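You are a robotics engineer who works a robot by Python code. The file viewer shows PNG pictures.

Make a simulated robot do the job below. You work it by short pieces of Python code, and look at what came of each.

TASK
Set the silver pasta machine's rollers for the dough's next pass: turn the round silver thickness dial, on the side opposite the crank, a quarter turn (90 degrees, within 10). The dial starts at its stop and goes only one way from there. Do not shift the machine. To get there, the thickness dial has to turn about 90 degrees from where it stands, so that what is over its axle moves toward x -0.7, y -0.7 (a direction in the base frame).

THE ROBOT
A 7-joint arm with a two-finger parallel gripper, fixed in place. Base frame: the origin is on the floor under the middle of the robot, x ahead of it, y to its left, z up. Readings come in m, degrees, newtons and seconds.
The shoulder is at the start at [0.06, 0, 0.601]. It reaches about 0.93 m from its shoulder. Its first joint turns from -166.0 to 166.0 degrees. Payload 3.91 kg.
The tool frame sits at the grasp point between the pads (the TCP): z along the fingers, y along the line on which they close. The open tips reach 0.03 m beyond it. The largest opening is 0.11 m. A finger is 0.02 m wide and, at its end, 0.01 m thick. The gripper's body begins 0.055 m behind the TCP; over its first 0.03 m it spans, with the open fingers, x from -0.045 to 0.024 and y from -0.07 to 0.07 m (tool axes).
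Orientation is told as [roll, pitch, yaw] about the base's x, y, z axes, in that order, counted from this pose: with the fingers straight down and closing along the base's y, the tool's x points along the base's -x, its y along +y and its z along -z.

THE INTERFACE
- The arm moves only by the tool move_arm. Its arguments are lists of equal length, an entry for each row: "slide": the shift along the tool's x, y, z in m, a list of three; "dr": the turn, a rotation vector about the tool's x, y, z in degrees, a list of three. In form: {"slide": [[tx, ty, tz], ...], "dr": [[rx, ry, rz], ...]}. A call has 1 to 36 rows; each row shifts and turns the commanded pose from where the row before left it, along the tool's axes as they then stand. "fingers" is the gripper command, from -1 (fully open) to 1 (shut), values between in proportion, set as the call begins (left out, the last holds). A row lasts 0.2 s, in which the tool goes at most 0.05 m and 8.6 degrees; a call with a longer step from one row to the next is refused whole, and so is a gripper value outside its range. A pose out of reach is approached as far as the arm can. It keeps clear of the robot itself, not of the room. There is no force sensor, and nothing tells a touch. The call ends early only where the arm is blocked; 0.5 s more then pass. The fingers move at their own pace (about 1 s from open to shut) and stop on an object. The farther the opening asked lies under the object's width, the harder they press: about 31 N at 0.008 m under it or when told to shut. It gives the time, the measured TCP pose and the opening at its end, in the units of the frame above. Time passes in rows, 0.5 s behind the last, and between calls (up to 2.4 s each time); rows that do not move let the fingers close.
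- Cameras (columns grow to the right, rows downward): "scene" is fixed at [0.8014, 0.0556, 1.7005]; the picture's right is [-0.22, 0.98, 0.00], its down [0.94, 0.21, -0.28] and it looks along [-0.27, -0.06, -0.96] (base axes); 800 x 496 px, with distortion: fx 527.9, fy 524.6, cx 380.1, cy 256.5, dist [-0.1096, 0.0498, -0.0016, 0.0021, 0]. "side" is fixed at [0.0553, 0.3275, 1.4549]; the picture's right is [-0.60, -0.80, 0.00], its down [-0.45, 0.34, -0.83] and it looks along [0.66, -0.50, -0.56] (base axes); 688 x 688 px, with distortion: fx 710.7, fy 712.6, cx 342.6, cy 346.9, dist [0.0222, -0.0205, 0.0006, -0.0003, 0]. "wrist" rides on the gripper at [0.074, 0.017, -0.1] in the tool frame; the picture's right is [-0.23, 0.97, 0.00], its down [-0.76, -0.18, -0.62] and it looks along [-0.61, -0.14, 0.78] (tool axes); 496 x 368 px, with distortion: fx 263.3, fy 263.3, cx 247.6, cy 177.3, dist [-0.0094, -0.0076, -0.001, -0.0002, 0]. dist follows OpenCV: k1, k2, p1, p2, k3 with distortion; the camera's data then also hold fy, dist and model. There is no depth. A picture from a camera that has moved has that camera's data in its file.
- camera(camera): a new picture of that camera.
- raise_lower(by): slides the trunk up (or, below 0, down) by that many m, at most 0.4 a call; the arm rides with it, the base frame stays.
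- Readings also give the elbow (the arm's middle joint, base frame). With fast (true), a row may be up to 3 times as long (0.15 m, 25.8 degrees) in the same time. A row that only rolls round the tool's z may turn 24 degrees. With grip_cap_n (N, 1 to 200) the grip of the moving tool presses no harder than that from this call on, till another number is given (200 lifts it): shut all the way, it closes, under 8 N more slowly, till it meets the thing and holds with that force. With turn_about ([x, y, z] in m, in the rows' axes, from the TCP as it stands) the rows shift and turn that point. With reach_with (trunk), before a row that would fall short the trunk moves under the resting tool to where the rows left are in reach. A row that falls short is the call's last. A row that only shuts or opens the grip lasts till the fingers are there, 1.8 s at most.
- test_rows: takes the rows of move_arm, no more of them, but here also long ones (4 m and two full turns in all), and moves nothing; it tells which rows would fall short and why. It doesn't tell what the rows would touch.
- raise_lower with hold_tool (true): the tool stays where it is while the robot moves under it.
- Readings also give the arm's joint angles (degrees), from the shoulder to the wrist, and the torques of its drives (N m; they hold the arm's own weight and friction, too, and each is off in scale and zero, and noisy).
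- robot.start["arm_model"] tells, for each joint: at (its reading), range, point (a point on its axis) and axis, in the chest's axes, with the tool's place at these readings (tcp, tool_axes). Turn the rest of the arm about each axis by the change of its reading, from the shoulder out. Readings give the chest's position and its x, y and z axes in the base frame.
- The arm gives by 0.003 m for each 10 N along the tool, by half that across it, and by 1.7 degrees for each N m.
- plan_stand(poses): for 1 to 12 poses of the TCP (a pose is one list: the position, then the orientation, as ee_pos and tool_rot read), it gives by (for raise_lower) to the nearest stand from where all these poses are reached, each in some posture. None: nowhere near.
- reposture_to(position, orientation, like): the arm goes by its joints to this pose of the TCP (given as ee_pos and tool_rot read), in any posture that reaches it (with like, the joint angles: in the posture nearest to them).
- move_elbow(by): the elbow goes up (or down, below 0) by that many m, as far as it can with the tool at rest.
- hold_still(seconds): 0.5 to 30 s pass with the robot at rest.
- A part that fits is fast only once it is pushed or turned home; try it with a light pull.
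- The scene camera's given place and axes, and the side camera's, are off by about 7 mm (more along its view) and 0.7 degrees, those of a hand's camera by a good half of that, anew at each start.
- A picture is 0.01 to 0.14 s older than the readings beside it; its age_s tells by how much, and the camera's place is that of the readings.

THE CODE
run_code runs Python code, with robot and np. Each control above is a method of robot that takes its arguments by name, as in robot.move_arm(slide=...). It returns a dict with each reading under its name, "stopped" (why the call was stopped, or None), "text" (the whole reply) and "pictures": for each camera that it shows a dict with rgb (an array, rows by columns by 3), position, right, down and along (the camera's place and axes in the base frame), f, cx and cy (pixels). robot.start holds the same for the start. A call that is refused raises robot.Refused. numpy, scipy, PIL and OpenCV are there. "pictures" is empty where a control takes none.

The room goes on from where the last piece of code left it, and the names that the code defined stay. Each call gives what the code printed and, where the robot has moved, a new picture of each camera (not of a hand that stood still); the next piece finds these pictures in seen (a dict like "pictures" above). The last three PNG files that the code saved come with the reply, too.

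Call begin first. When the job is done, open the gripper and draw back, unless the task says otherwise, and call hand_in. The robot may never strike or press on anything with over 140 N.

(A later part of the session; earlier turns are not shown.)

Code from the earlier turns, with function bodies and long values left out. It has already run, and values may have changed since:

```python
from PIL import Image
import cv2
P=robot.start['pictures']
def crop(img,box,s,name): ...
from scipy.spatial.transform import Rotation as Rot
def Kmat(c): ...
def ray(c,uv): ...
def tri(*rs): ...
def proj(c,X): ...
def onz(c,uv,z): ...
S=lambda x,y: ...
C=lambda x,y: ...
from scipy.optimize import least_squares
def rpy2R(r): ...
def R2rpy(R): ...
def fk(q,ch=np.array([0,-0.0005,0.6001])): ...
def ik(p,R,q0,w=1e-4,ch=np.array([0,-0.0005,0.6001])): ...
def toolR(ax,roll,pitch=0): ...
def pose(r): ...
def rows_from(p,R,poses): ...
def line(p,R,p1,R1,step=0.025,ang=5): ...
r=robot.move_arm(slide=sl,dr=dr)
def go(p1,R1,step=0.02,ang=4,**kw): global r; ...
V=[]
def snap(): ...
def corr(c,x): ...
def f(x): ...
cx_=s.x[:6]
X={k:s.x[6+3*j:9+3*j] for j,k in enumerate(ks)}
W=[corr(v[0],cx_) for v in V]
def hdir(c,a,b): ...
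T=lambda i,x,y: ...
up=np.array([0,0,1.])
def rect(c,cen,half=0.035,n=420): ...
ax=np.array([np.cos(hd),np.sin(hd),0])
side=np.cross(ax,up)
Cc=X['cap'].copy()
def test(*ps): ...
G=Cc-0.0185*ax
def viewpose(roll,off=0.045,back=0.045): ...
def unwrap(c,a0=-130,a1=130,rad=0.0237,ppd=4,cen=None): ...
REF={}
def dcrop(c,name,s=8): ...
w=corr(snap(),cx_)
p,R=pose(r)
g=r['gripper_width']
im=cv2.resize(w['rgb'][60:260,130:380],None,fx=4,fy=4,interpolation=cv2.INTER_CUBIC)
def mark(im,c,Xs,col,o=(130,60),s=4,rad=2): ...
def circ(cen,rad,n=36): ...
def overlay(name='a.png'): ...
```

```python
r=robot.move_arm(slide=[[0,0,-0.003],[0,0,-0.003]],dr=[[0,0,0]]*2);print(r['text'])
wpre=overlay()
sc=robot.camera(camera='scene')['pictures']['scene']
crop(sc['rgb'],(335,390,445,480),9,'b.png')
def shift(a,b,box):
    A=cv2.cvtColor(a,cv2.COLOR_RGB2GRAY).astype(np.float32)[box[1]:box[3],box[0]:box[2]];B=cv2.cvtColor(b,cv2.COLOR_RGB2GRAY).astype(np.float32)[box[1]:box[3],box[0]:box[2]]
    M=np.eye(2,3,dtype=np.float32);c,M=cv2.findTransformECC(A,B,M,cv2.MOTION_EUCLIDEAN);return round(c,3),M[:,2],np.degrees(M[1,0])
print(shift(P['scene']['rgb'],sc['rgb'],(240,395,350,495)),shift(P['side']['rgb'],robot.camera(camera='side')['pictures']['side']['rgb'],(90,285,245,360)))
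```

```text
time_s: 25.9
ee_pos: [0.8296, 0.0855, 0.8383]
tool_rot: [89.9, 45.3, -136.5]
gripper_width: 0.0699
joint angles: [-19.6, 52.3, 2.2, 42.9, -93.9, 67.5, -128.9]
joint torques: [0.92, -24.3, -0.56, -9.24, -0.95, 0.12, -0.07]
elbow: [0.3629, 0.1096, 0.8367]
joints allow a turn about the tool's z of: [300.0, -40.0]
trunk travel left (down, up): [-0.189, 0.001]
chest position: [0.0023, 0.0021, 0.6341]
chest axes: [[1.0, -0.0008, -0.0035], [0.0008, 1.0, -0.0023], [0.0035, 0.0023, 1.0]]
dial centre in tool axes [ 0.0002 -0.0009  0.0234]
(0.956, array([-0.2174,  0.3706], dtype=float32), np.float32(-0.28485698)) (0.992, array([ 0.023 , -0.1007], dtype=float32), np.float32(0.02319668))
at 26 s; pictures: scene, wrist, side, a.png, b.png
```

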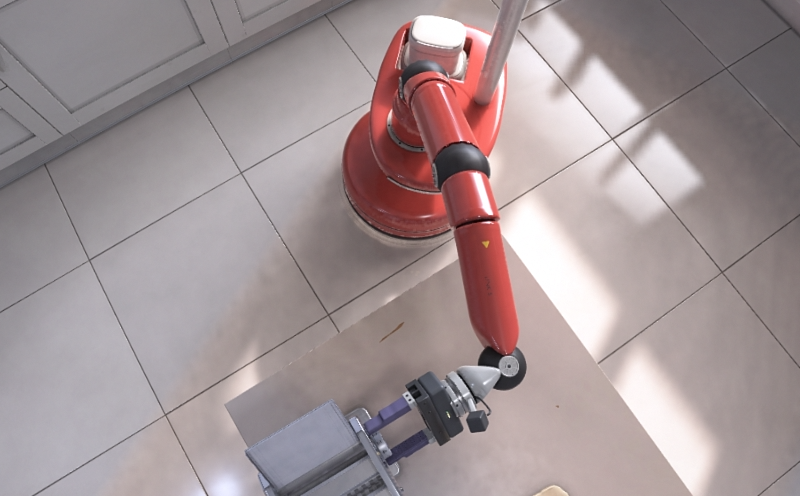

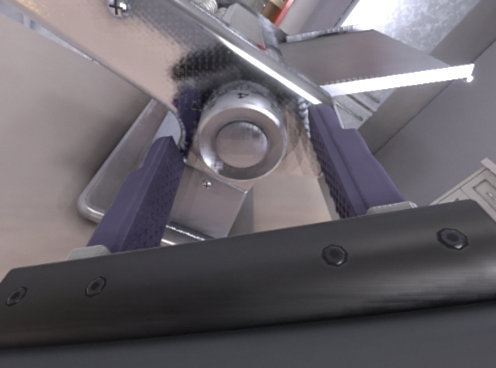

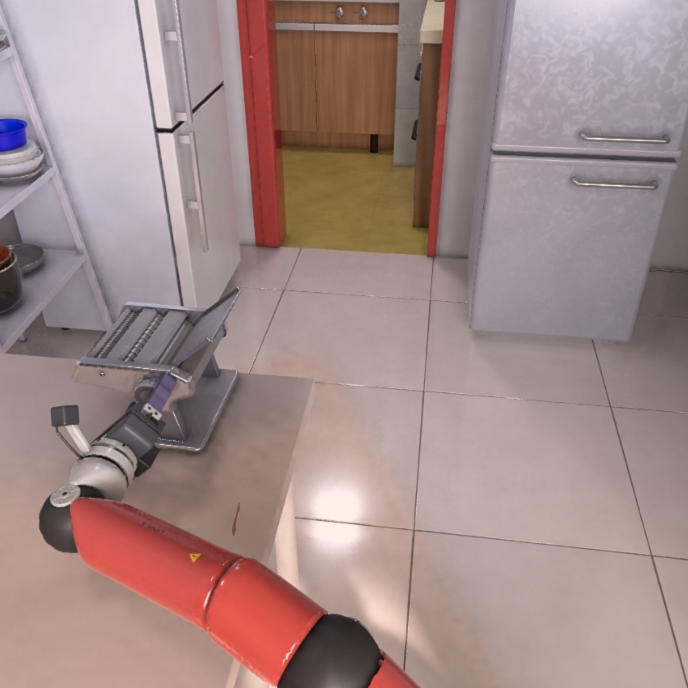

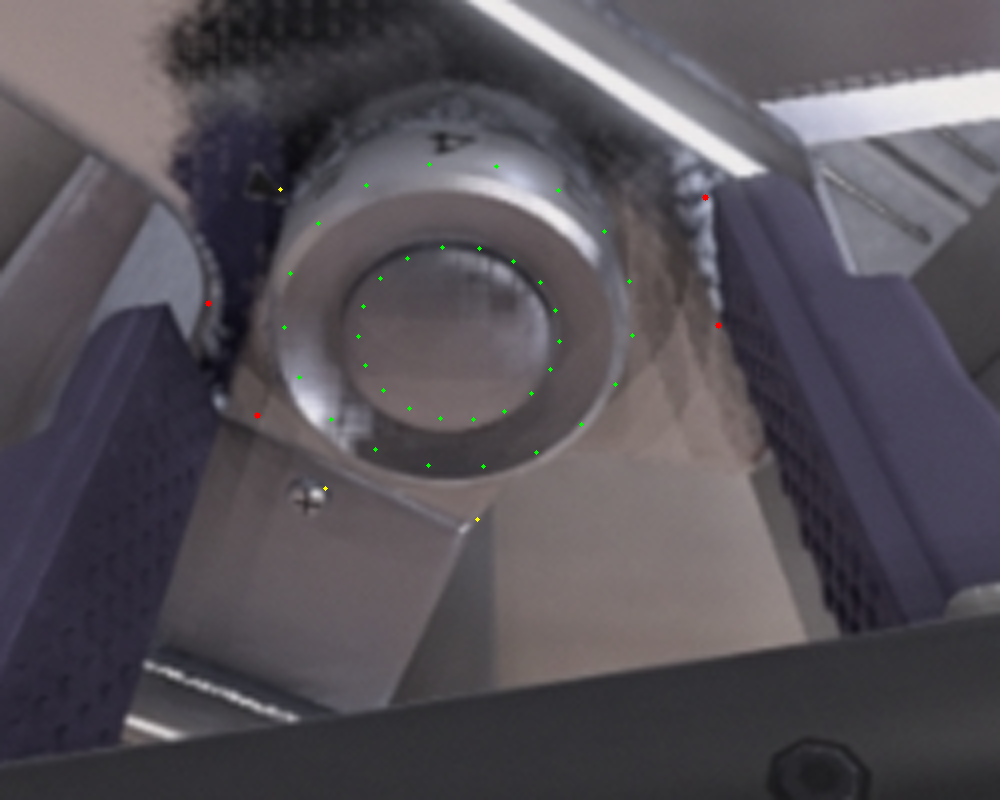

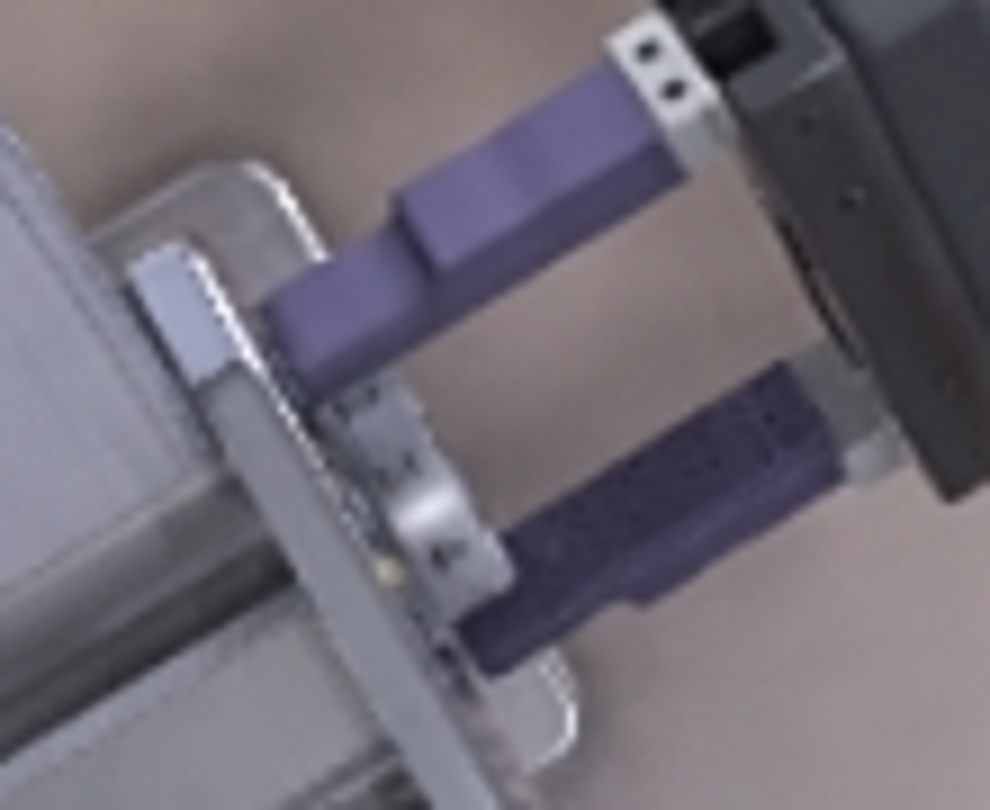

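```python
# nominal camera in tool frame, averaged over all views
Ps=[];Rs=[]
for w,(p,R) in V:
    Ps.append(R.T@(w['position']-p));Rs.append(R.T@np.array([w['right'],w['down'],w['along']]).T)
print(np.array(Ps))
Rm=Rot.from_matrix(np.array(Rs)).mean().as_matrix()
CT=dict(V[0][0]);CT['position']=np.array([0.074,0.017,-0.1]);CT['right'],CT['down'],CT['along']=Rm.T;print(Rm.T)
T2=lambda x,y:(130+x/4-.5,60+y/4-.5)
fo=[(0.1101,-1,1,T(1,72,576)),(0.1101,-1,-1,T(1,130,685)),(0.1101,1,1,T(1,917,394)),(0.1101,1,-1,T(1,917,526)),
    (0.0699,-1,1,T2(165,305)),(0.0699,-1,-1,T2(218,413)),(0.0699,1,1,T2(718,183)),(0.0699,1,-1,T2(723,312))]
def f2(x):
    c=corr(CT,x)
    res=[(x[:3]-cx_[:3])/0.0015*.5,(x[3:6]-cx_[3:])/np.radians(.3)*.5]
    for g,sy,sx,u in fo: res.append(proj(c,[sx*x[6],sy*(g/2+x[7]),x[8]])[0]-u)
    return np.concatenate(res)
s2=least_squares(f2,np.r_[cx_,.01,.003,.03],x_scale=.001);print(s2.x,s2.fun.round(2))
for nm,cc in (('fingers',corr(CT,s2.x)),('bundle',corr(CT,cx_))):
    for z in (0.019,0.021,0.023): print(nm,onz(cc,T2(449,337),z),np.linalg.norm(onz(cc,T2(274,335),z+.002)-onz(cc,T2(630,320),z+.002)))
```

```text
[[ 0.0724  0.0163 -0.1003]
 [ 0.0717  0.0166 -0.1025]
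 [ 0.0715  0.0179 -0.1001]
 [ 0.0732  0.0154 -0.1001]
 [ 0.0734  0.0163 -0.1005]
 [ 0.0727  0.0161 -0.1011]
 [ 0.0736  0.0173 -0.1011]
 [ 0.0733  0.0139 -0.101 ]]
[[-0.2278  0.9737  0.0006]
 [-0.762  -0.1778 -0.6227]
 [-0.6062 -0.1423  0.7825]]
[ 0.0032  0.0023  0.0013 -0.0008  0.0042  0.0028  0.0096  0.0028  0.0273] [-0.13  0.91  0.72 -0.42  0.16  0.29 -0.15 -0.29  0.53 -1.03 -0.13 -0.53
 -0.3  -0.39 -0.1   0.21 -0.34  0.76 -0.6   0.88  1.17  0.5 ]
fingers [0.0006 0.0005 0.019 ] 0.04743461780848505
fingers [-0.0006  0.0002  0.021 ] 0.04821565286196411
fingers [-0.0018 -0.0001  0.023 ] 0.04899668791544316
bundle [0.0047 0.0016 0.019 ] 0.047320866951461864
bundle [0.0035 0.0013 0.021 ] 0.048100029038400334
bundle [0.0023 0.0009 0.023 ] 0.04887919112533882
at 26 s; pictures: none, as the robot has not moved
```

```python
r=robot.move_arm(slide=[[0.0006,0.0003,-0.001],[0,0,0]],dr=[[0,0,0]]*2);print(r['text'])
r=robot.move_arm(slide=[[0,0,0]]*8,dr=[[0,0,0]]*8,fingers=1,grip_cap_n=12);print(r['text'])
def look(name='a.png'):
    w=robot.camera(camera='wrist')['pictures']['wrist'];crop(w['rgb'],(160,60,340,210),6,name);return w
g0=look()
crop(robot.camera(camera='scene')['pictures']['scene']['rgb'],(335,390,445,480),9,'b.png')
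```

```text
time_s: 26.7
ee_pos: [0.8286, 0.0868, 0.8385]
tool_rot: [89.9, 45.3, -136.5]
gripper_width: 0.0699
joint angles: [-19.7, 52.0, 2.2, 43.1, -93.9, 67.6, -128.9]
joint torques: [0.61, -25.08, -1.15, -9.03, -1.04, 0.27, -0.02]
elbow: [0.3591, 0.1089, 0.8353]
joints allow a turn about the tool's z of: [300.0, -40.0]
trunk travel left (down, up): [-0.189, 0.001]
chest position: [0.0021, 0.0022, 0.6342]
chest axes: [[1.0, 0.0, -0.0035], [-0.0001, 1.0, -0.0024], [0.0035, 0.0024, 1.0]]
time_s: 29.8
ee_pos: [0.8292, 0.0873, 0.8381]
tool_rot: [90.4, 45.2, -136.1]
gripper_width: 0.0444
joint angles: [-19.7, 52.3, 2.0, 42.9, -94.0, 67.6, -128.9]
joint torques: [-0.39, -22.58, 0.0, -8.13, -0.58, -0.21, -0.04]
elbow: [0.3595, 0.1094, 0.8356]
joints allow a turn about the tool's z of: [300.0, -40.0]
trunk travel left (down, up): [-0.189, 0.001]
chest position: [0.0018, 0.002, 0.6342]
chest axes: [[1.0, 0.0, -0.003], [0.0, 1.0, -0.002], [0.003, 0.002, 1.0]]
at 30 s; pictures: scene, wrist, side, a.png, b.png
```

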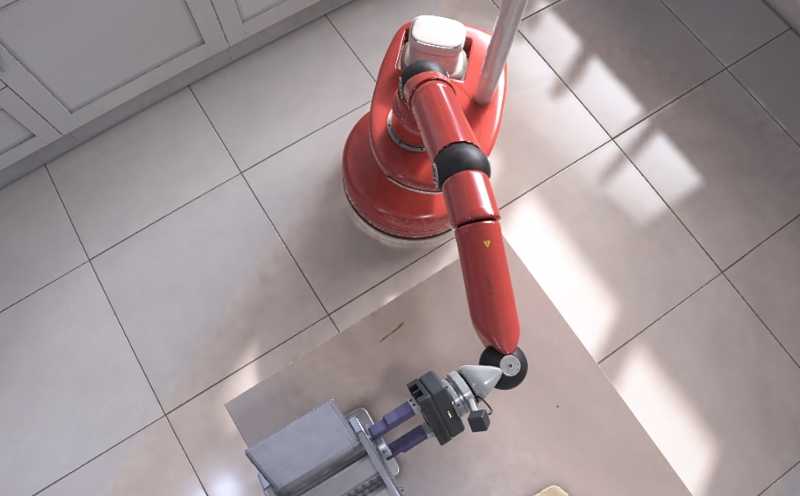

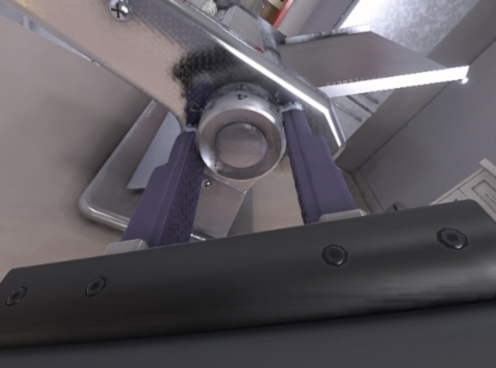

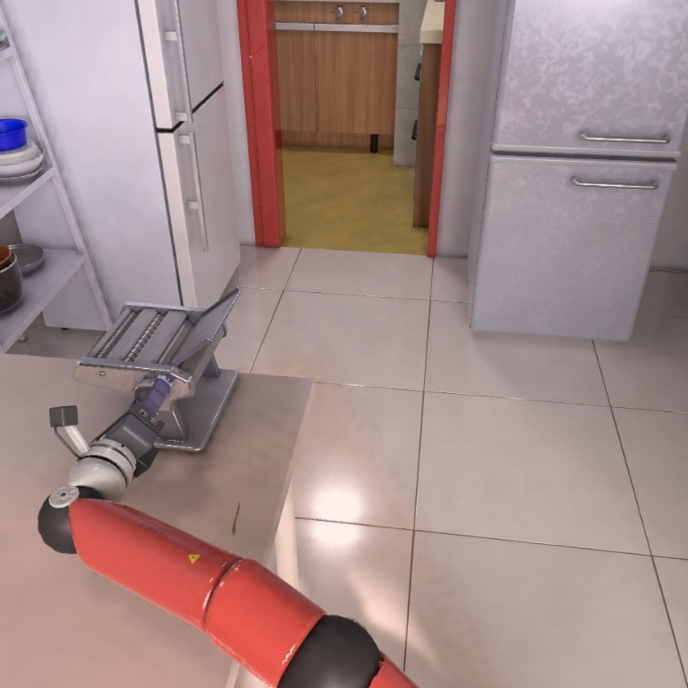

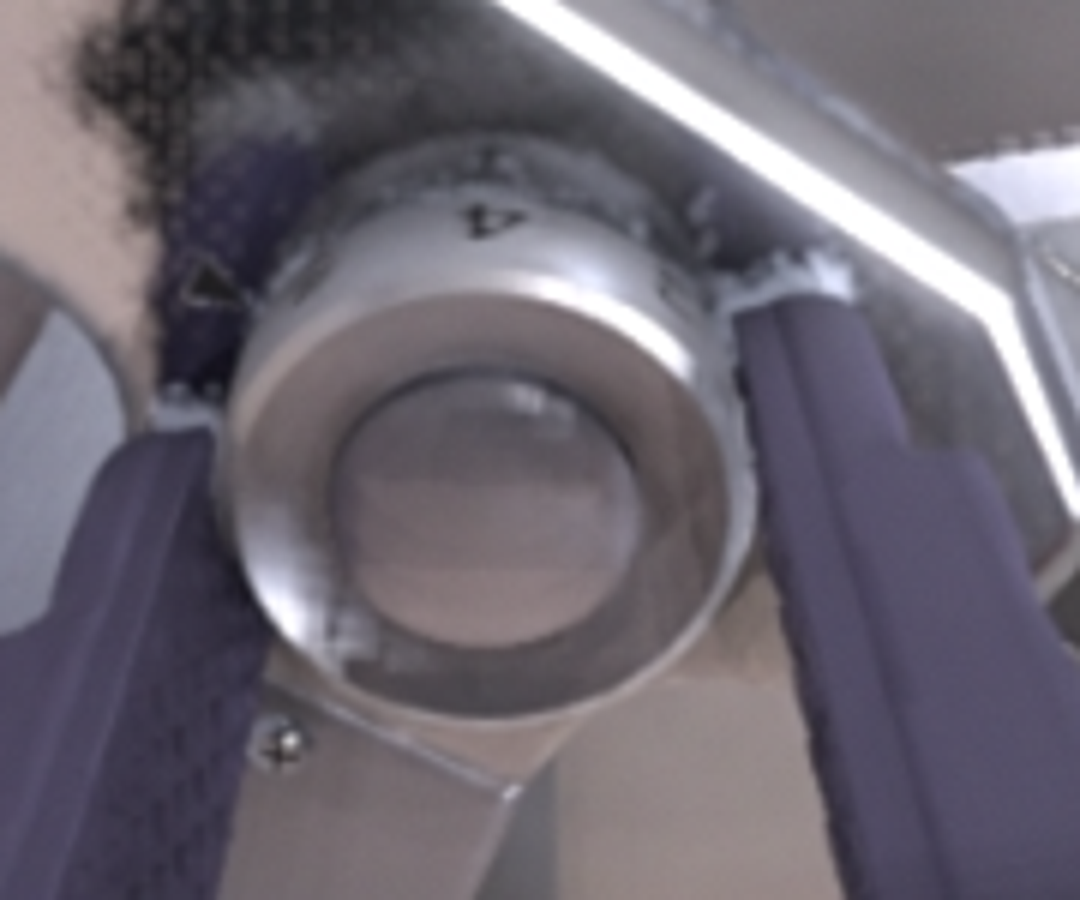

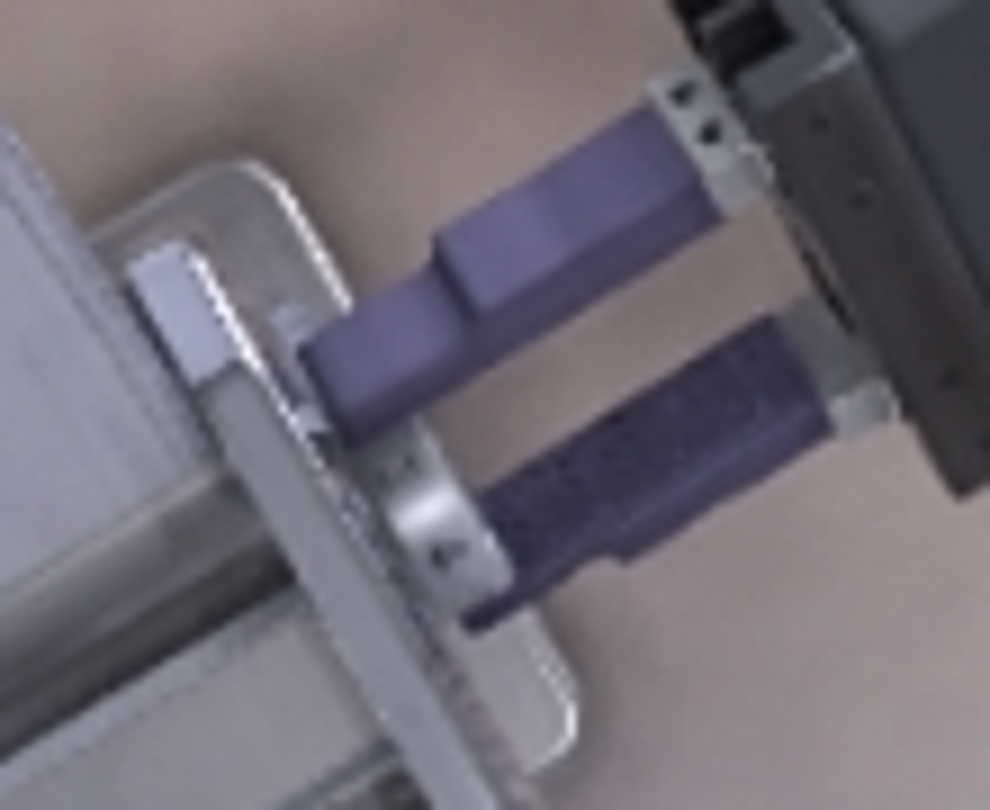

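```python
r=robot.move_arm(slide=[[0,0,0]]*3,dr=[[0,0,0]]*3,fingers=1,grip_cap_n=28);print(r['text'])
g0=look('c.png');Rg0=pose(r)[1]
r=robot.move_arm(slide=[[0,0,0]]*8,dr=[[0,0,2.5]]*8);print(r['text'])
print(Rot.from_matrix(Rg0.T@pose(r)[1]).as_rotvec(degrees=True))
g1=look()
```

```text
time_s: 30.5
ee_pos: [0.8292, 0.0873, 0.8381]
tool_rot: [90.4, 45.2, -136.1]
gripper_width: 0.0444
joint angles: [-19.7, 52.3, 2.0, 42.9, -94.0, 67.6, -128.9]
joint torques: [-0.2, -22.5, -0.11, -8.03, -0.6, -0.21, -0.03]
elbow: [0.3595, 0.1094, 0.8356]
joints allow a turn about the tool's z of: [300.0, -40.0]
trunk travel left (down, up): [-0.189, 0.001]
chest position: [0.0018, 0.002, 0.6342]
chest axes: [[1.0, 0.0, -0.003], [0.0, 1.0, -0.002], [0.003, 0.002, 1.0]]
time_s: 32.4
ee_pos: [0.8296, 0.0877, 0.8378]
tool_rot: [90.5, 65.0, -136.1]
gripper_width: 0.0444
joint angles: [-18.6, 52.5, 5.2, 42.6, -96.4, 68.8, -109.3]
joint torques: [-0.65, -22.39, 0.44, -7.7, -0.18, 0.42, 0.02]
elbow: [0.3624, 0.1057, 0.8326]
joints allow a turn about the tool's z of: [280.0, -60.0]
trunk travel left (down, up): [-0.189, 0.001]
chest position: [0.0022, 0.002, 0.6346]
chest axes: [[1.0, 0.0, -0.0035], [0.0, 1.0, -0.002], [0.0035, 0.002, 1.0]]
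[-0.099  -0.1555 19.7994]
at 32 s; pictures: scene, wrist, side, c.png, a.png
```

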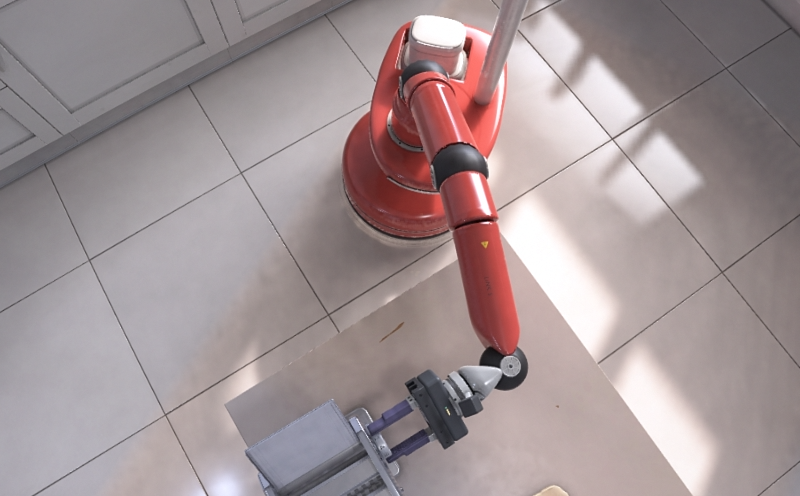

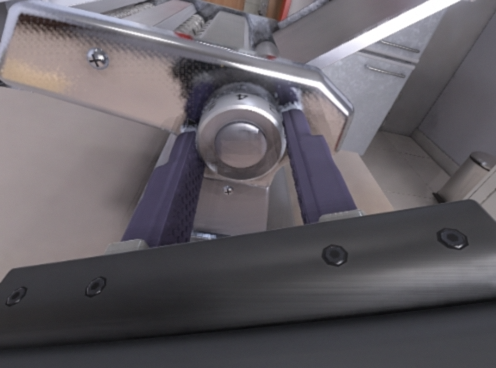

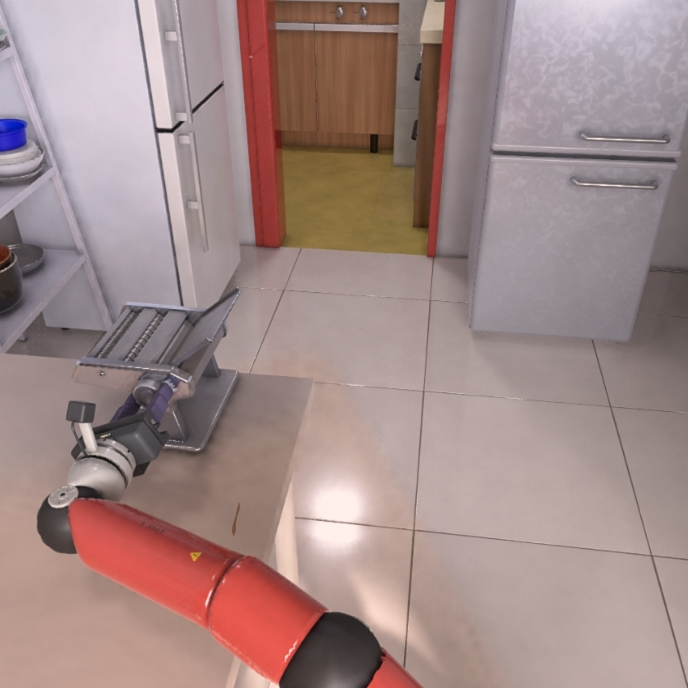

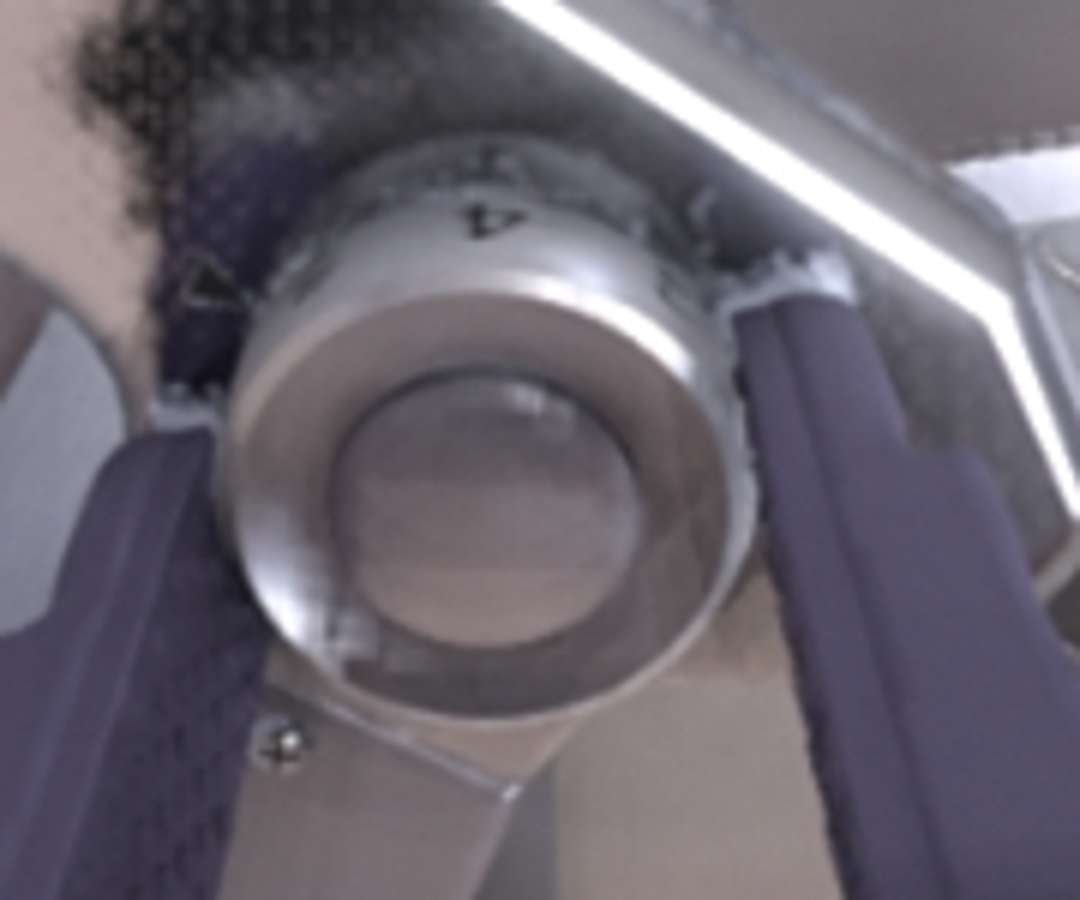

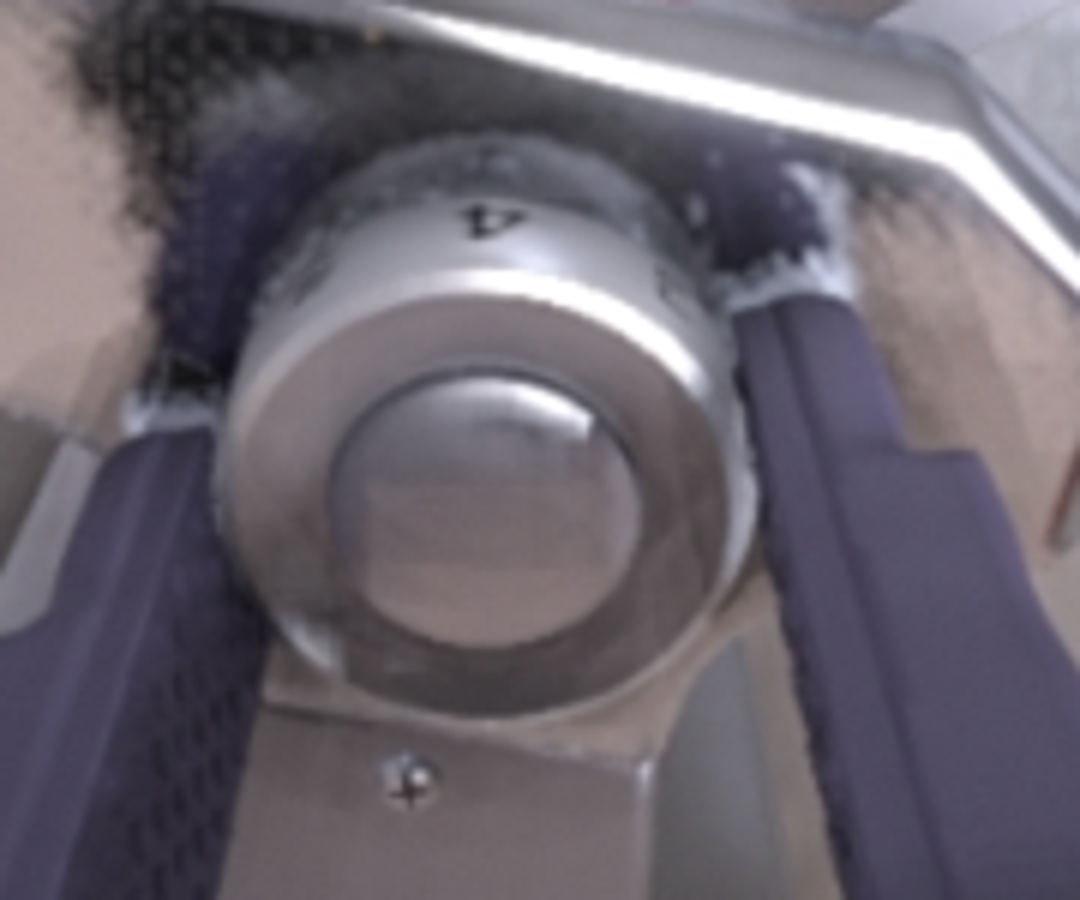

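```python
r=robot.move_arm(slide=[[0,0,0]]*14,dr=[[0,0,2.5]]*14);print(r['text'])
print(Rot.from_matrix(Rg0.T@pose(r)[1]).as_rotvec(degrees=True))
g2=look()
```

```text
time_s: 35.5
ee_pos: [0.83, 0.0886, 0.8395]
tool_rot: [-91.3, 80.2, 42.4]
gripper_width: 0.0444
joint angles: [-18.8, 52.5, 4.8, 42.5, -96.0, 68.7, -74.5]
joint torques: [1.22, -23.89, -0.65, -8.32, -0.26, 1.42, -0.04]
elbow: [0.3624, 0.1057, 0.8326]
joints allow a turn about the tool's z of: [240.0, -90.0]
trunk travel left (down, up): [-0.189, 0.001]
chest position: [0.0027, 0.0023, 0.6346]
chest axes: [[1.0, 0.0001, -0.0043], [-0.0001, 1.0, -0.0026], [0.0043, 0.0026, 1.0]]
[ 0.0832 -0.0398 54.5971]
at 35 s; pictures: scene, wrist, side, a.png
```

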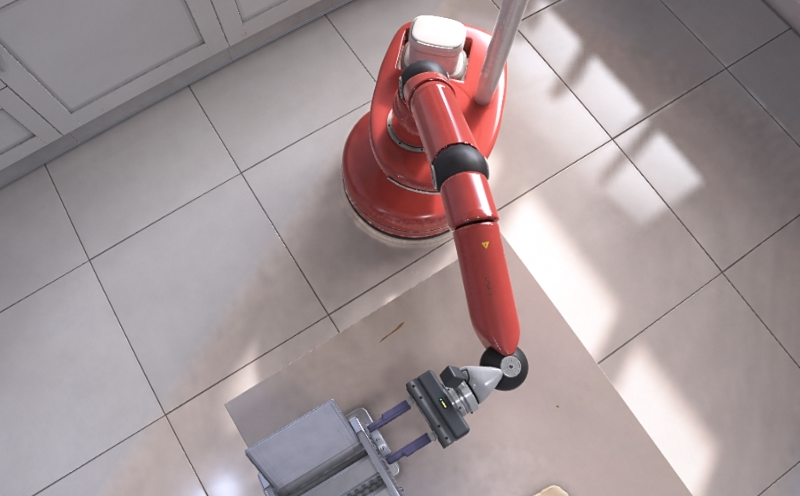

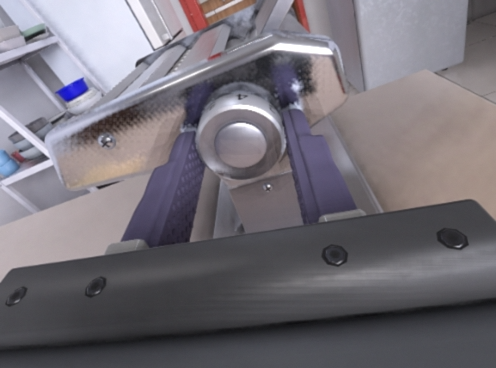

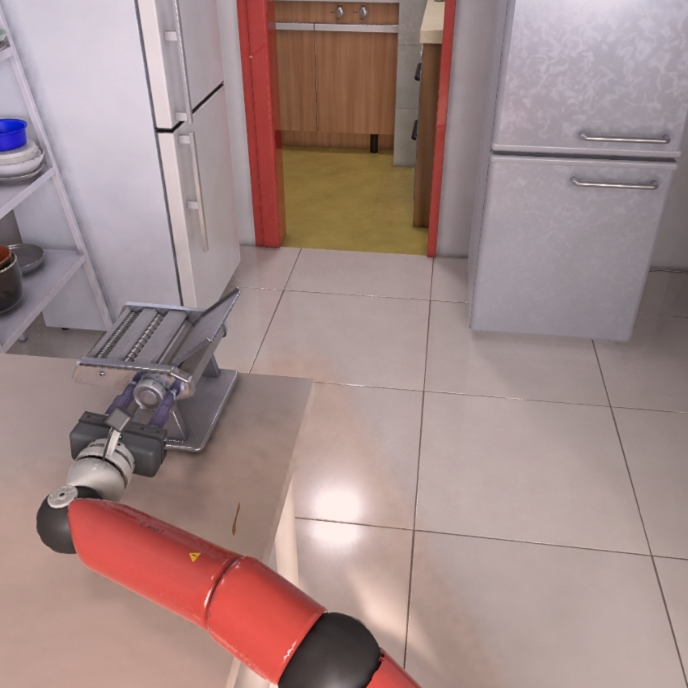

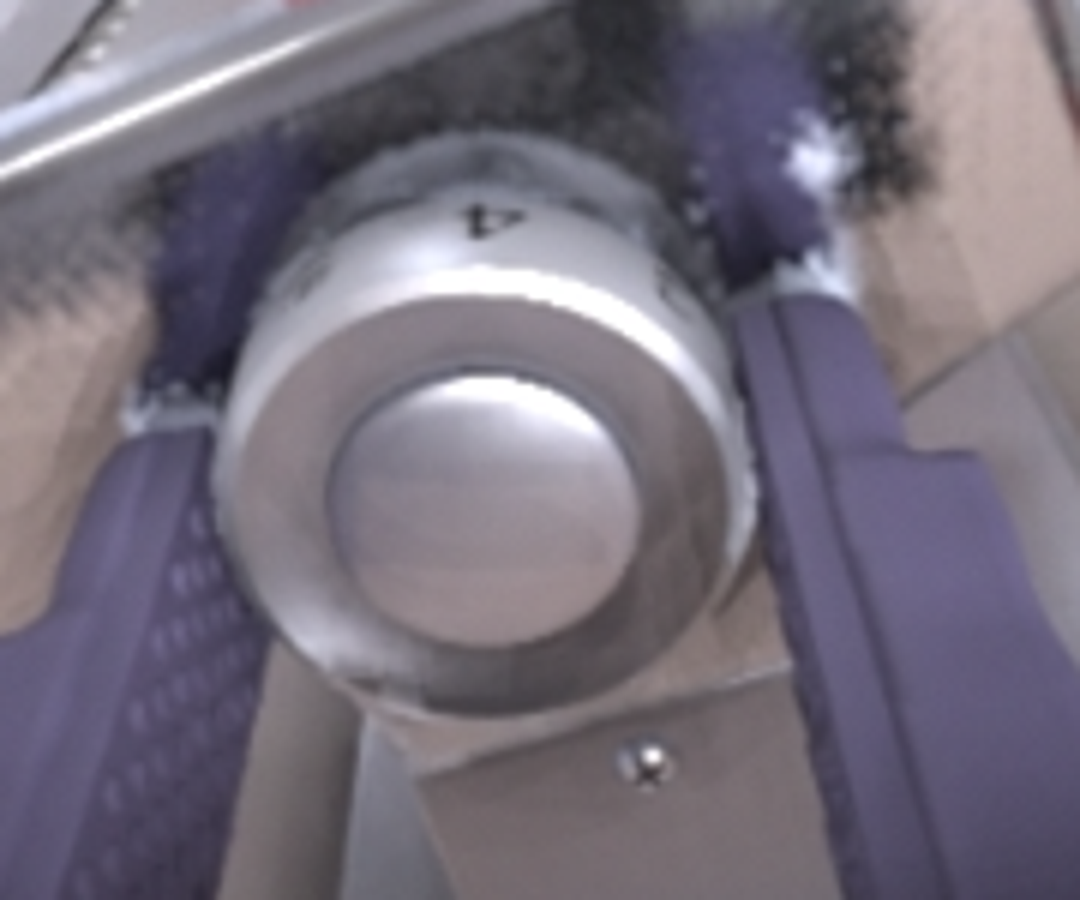

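```python
p,R=pose(r)
d=R.T@(-0.0013*side+0.0008*up);d[2]=0
r=robot.move_arm(slide=[(d/2).tolist()]*2+[[0,0,0]]*14,dr=[[0,0,0]]*2+[[0,0,35.4/14]]*14);print(r['text'])
print(Rot.from_matrix(Rg0.T@pose(r)[1]).as_rotvec(degrees=True))
g3=look()
```

```text
time_s: 39.0
ee_pos: [0.8307, 0.089, 0.8392]
tool_rot: [-89.9, 44.3, 43.7]
gripper_width: 0.0444
joint angles: [-18.9, 52.4, 4.5, 42.2, -95.5, 68.5, -39.1]
joint torques: [2.35, -27.23, -1.85, -9.25, -1.11, 1.66, 0.01]
elbow: [0.3615, 0.1059, 0.8323]
joints allow a turn about the tool's z of: [210.0, -130.0]
trunk travel left (down, up): [-0.189, 0.001]
chest position: [0.0039, 0.0026, 0.6346]
chest axes: [[1.0, 0.0001, -0.0048], [-0.0001, 1.0, -0.0028], [0.0048, 0.0028, 1.0]]
[ 0.0125 -0.3931 90.499 ]
at 39 s; pictures: scene, wrist, side, a.png
```

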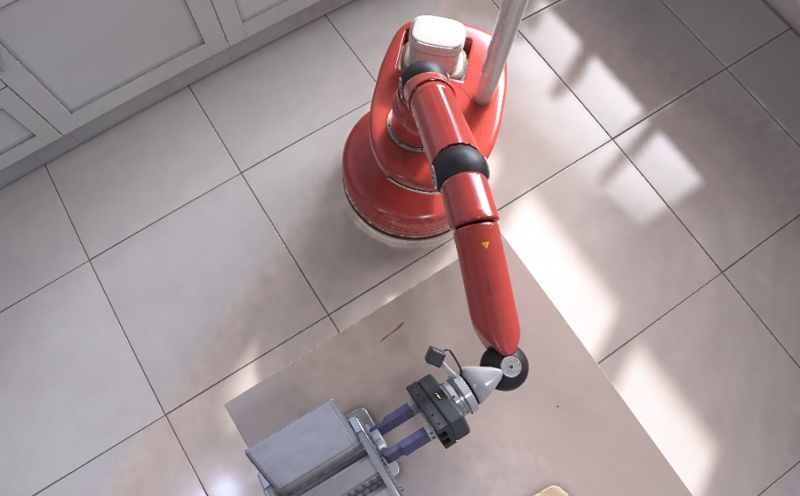

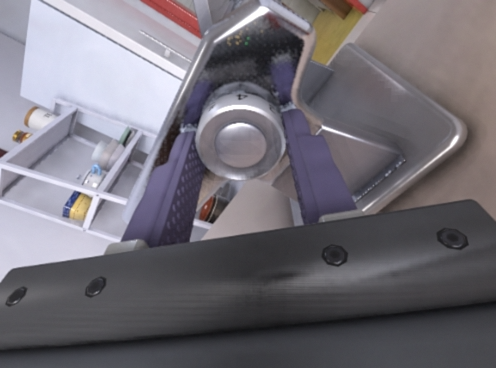

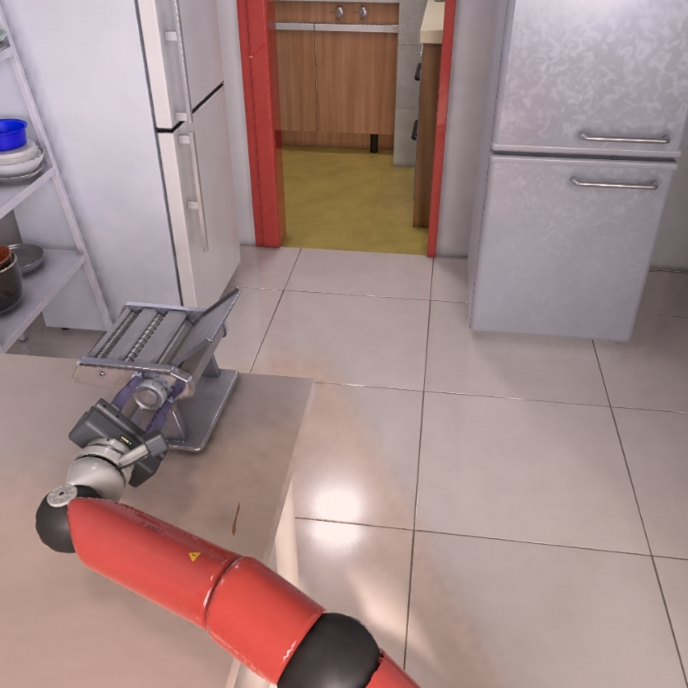

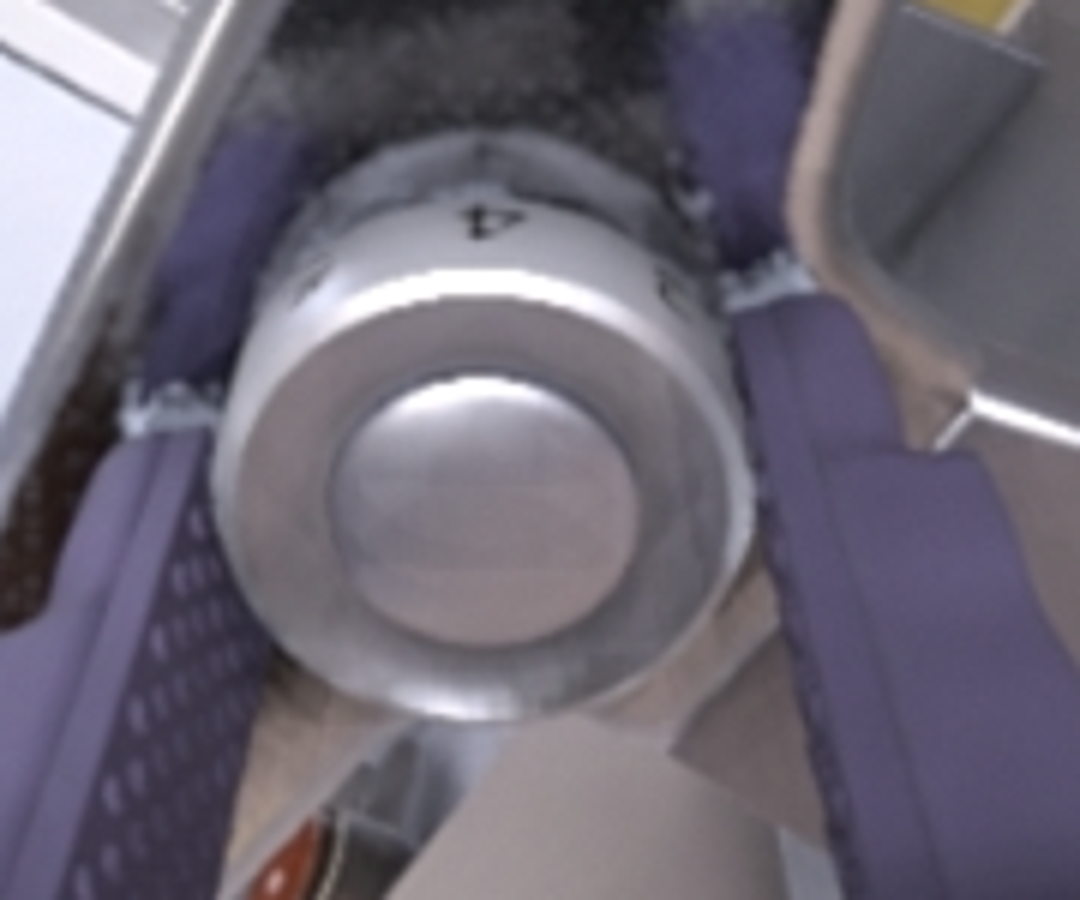

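```python
p,R=pose(r)
d=R.T@(-0.002*side-0.0005*up);d[2]=0
r=robot.move_arm(slide=[(d/3).tolist()]*3+[[0,0,0]],dr=[[0,0,0]]*4);print(r['text'])
print(Rot.from_matrix(Rg0.T@pose(r)[1]).as_rotvec(degrees=True))
```

```text
time_s: 40.0
ee_pos: [0.8307, 0.0891, 0.8392]
tool_rot: [-89.9, 44.2, 43.7]
gripper_width: 0.0444
joint angles: [-19.0, 52.9, 4.5, 41.6, -95.4, 68.5, -39.2]
joint torques: [-0.01, -24.37, -0.25, -9.02, -1.05, 0.18, -0.12]
elbow: [0.361, 0.107, 0.8322]
joints allow a turn about the tool's z of: [210.0, -130.0]
trunk travel left (down, up): [-0.189, 0.001]
chest position: [0.0023, 0.0013, 0.6345]
chest axes: [[1.0, -0.0003, -0.0036], [0.0003, 1.0, -0.0021], [0.0036, 0.0021, 1.0]]
[ 0.0123 -0.3934 90.599 ]
at 40 s; pictures: scene, wrist, side
```

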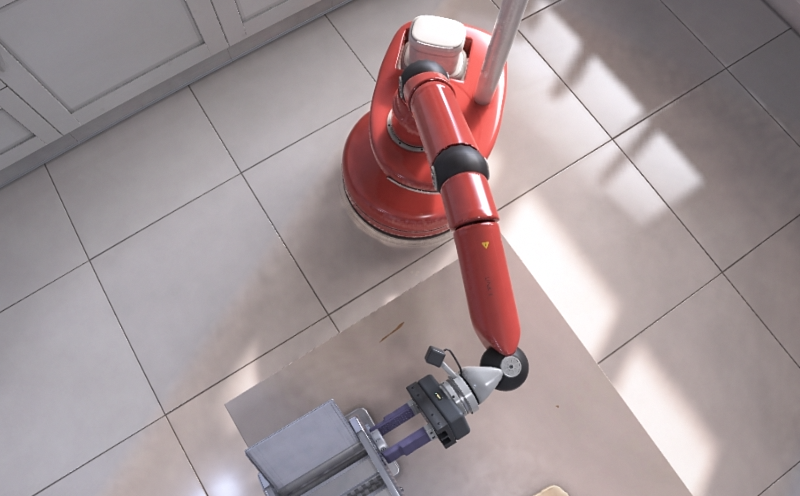

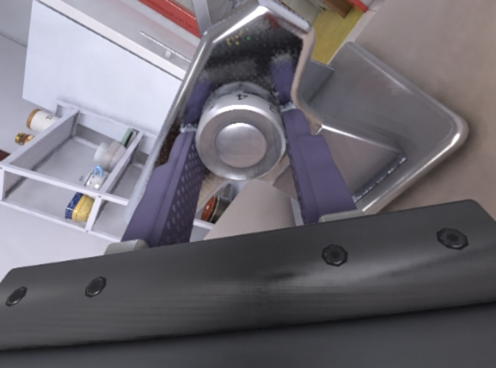

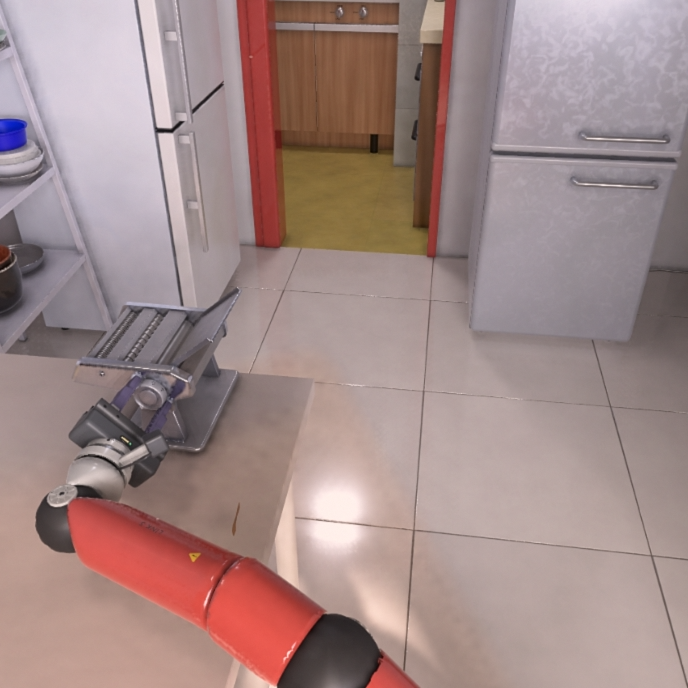

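```python
r=robot.move_arm(slide=[[0,0,0]]*7,dr=[[0,0,0]]*7,fingers=-0.3);print(r['text'])
g4=look()
if r['gripper_width']>0.065:
    r=robot.move_arm(slide=[[0,0,-0.004]]*3+[[0,0,-0.008]]*2,dr=[[0,0,0]]*5);print(r['text'])
    AFT45=corr(snap(),cx_)
```

```text
time_s: 41.7
ee_pos: [0.8307, 0.0894, 0.8382]
tool_rot: [-90.0, 44.3, 43.7]
gripper_width: 0.0713
joint angles: [-19.0, 53.0, 4.5, 41.5, -95.4, 68.5, -39.3]
joint torques: [1.0, -24.92, -0.63, -9.12, -1.05, 0.18, -0.05]
elbow: [0.3644, 0.1099, 0.8318]
joints allow a turn about the tool's z of: [210.0, -130.0]
trunk travel left (down, up): [-0.189, 0.001]
chest position: [0.0024, 0.0015, 0.6344]
chest axes: [[1.0, 0.0, -0.0036], [0.0, 1.0, -0.0023], [0.0036, 0.0023, 1.0]]
time_s: 43.3
ee_pos: [0.8104, 0.1102, 0.8385]
tool_rot: [-90.0, 44.3, 43.7]
gripper_width: 0.0713
joint angles: [-21.3, 49.9, 4.0, 47.4, -95.6, 70.9, -36.4]
joint torques: [0.57, -24.14, -0.59, -9.42, -1.09, 0.34, -0.05]
elbow: [0.3486, 0.1136, 0.847]
joints allow a turn about the tool's z of: [210.0, -130.0]
trunk travel left (down, up): [-0.189, 0.001]
chest position: [0.0023, 0.0016, 0.6344]
chest axes: [[1.0, 0.0, -0.0035], [0.0, 1.0, -0.0025], [0.0035, 0.0025, 1.0]]
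at 43 s; pictures: scene, wrist, side, a.png
```

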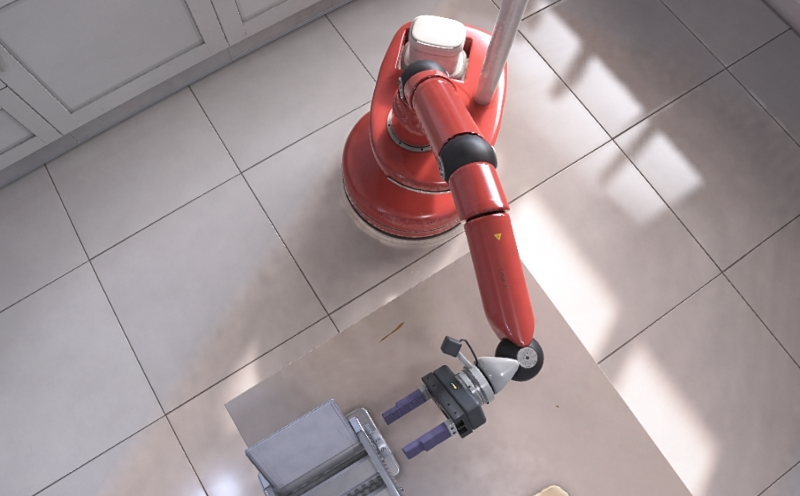

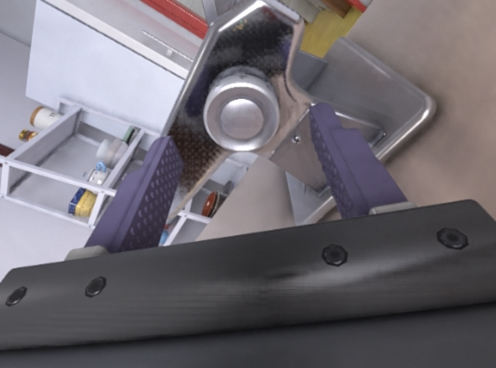

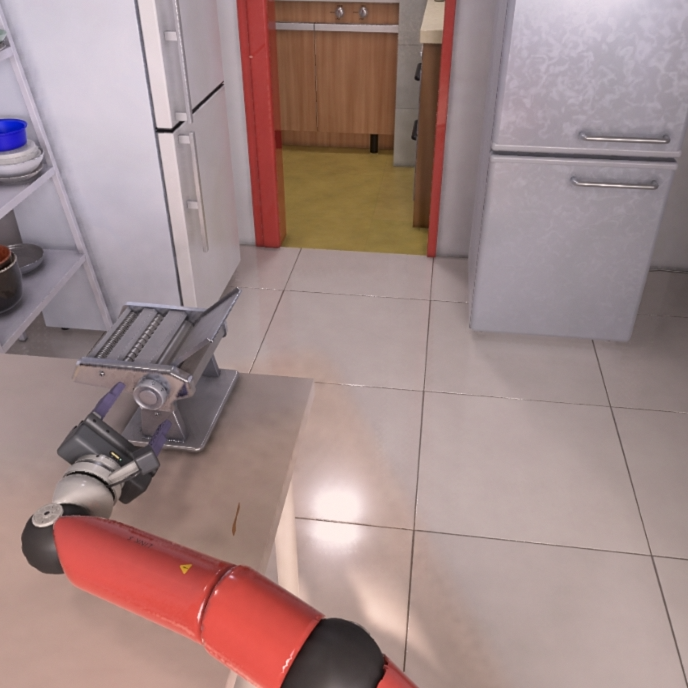

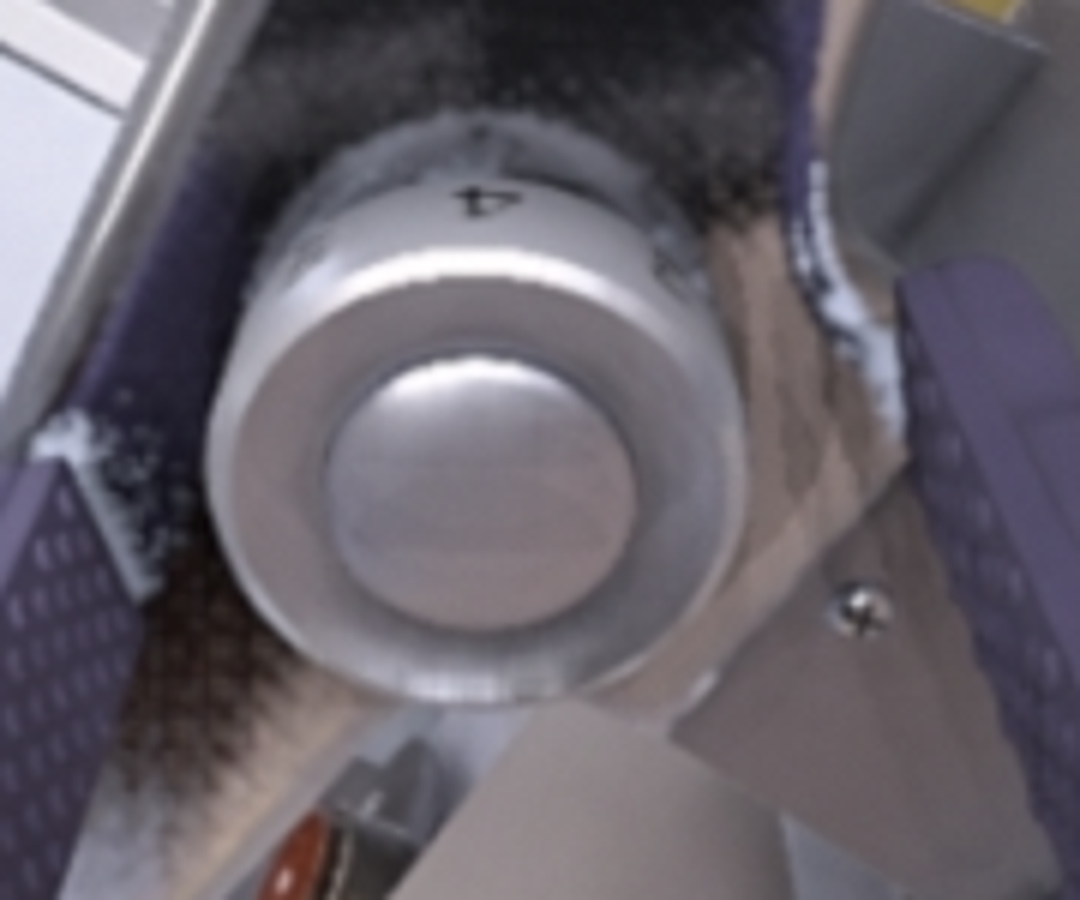

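```python
go(*viewpose(0),step=0.008,ang=6);AFT=corr(snap(),cx_)
Image.fromarray(np.vstack([unwrap(REF[0]),unwrap(AFT),unwrap(wpre),unwrap(corr(g4,cx_))])).save('a.png')
dcrop(AFT,'b.png')
```

```text
time_s: 45.3
ee_pos: [0.8166, 0.1013, 0.8824]
tool_rot: [30.6, 89.8, 164.0]
gripper_width: 0.0713
joint angles: [-20.9, 51.4, 3.5, 37.2, -92.1, 69.5, -91.4]
joint torques: [1.08, -24.46, -0.59, -8.92, -1.04, -0.02, 0.01]
elbow: [0.3539, 0.1145, 0.8388]
joints allow a turn about the tool's z of: [260.0, -80.0]
trunk travel left (down, up): [-0.189, 0.001]
chest position: [0.0023, 0.0015, 0.6344]
chest axes: [[1.0, 0.0, -0.0035], [0.0, 1.0, -0.0024], [0.0035, 0.0024, 1.0]]
err [ 0.0015 -0.0003 -0.0004] [-0.3    -0.1724 -0.1014]
at 45 s; pictures: scene, wrist, side, a.png, b.png
```

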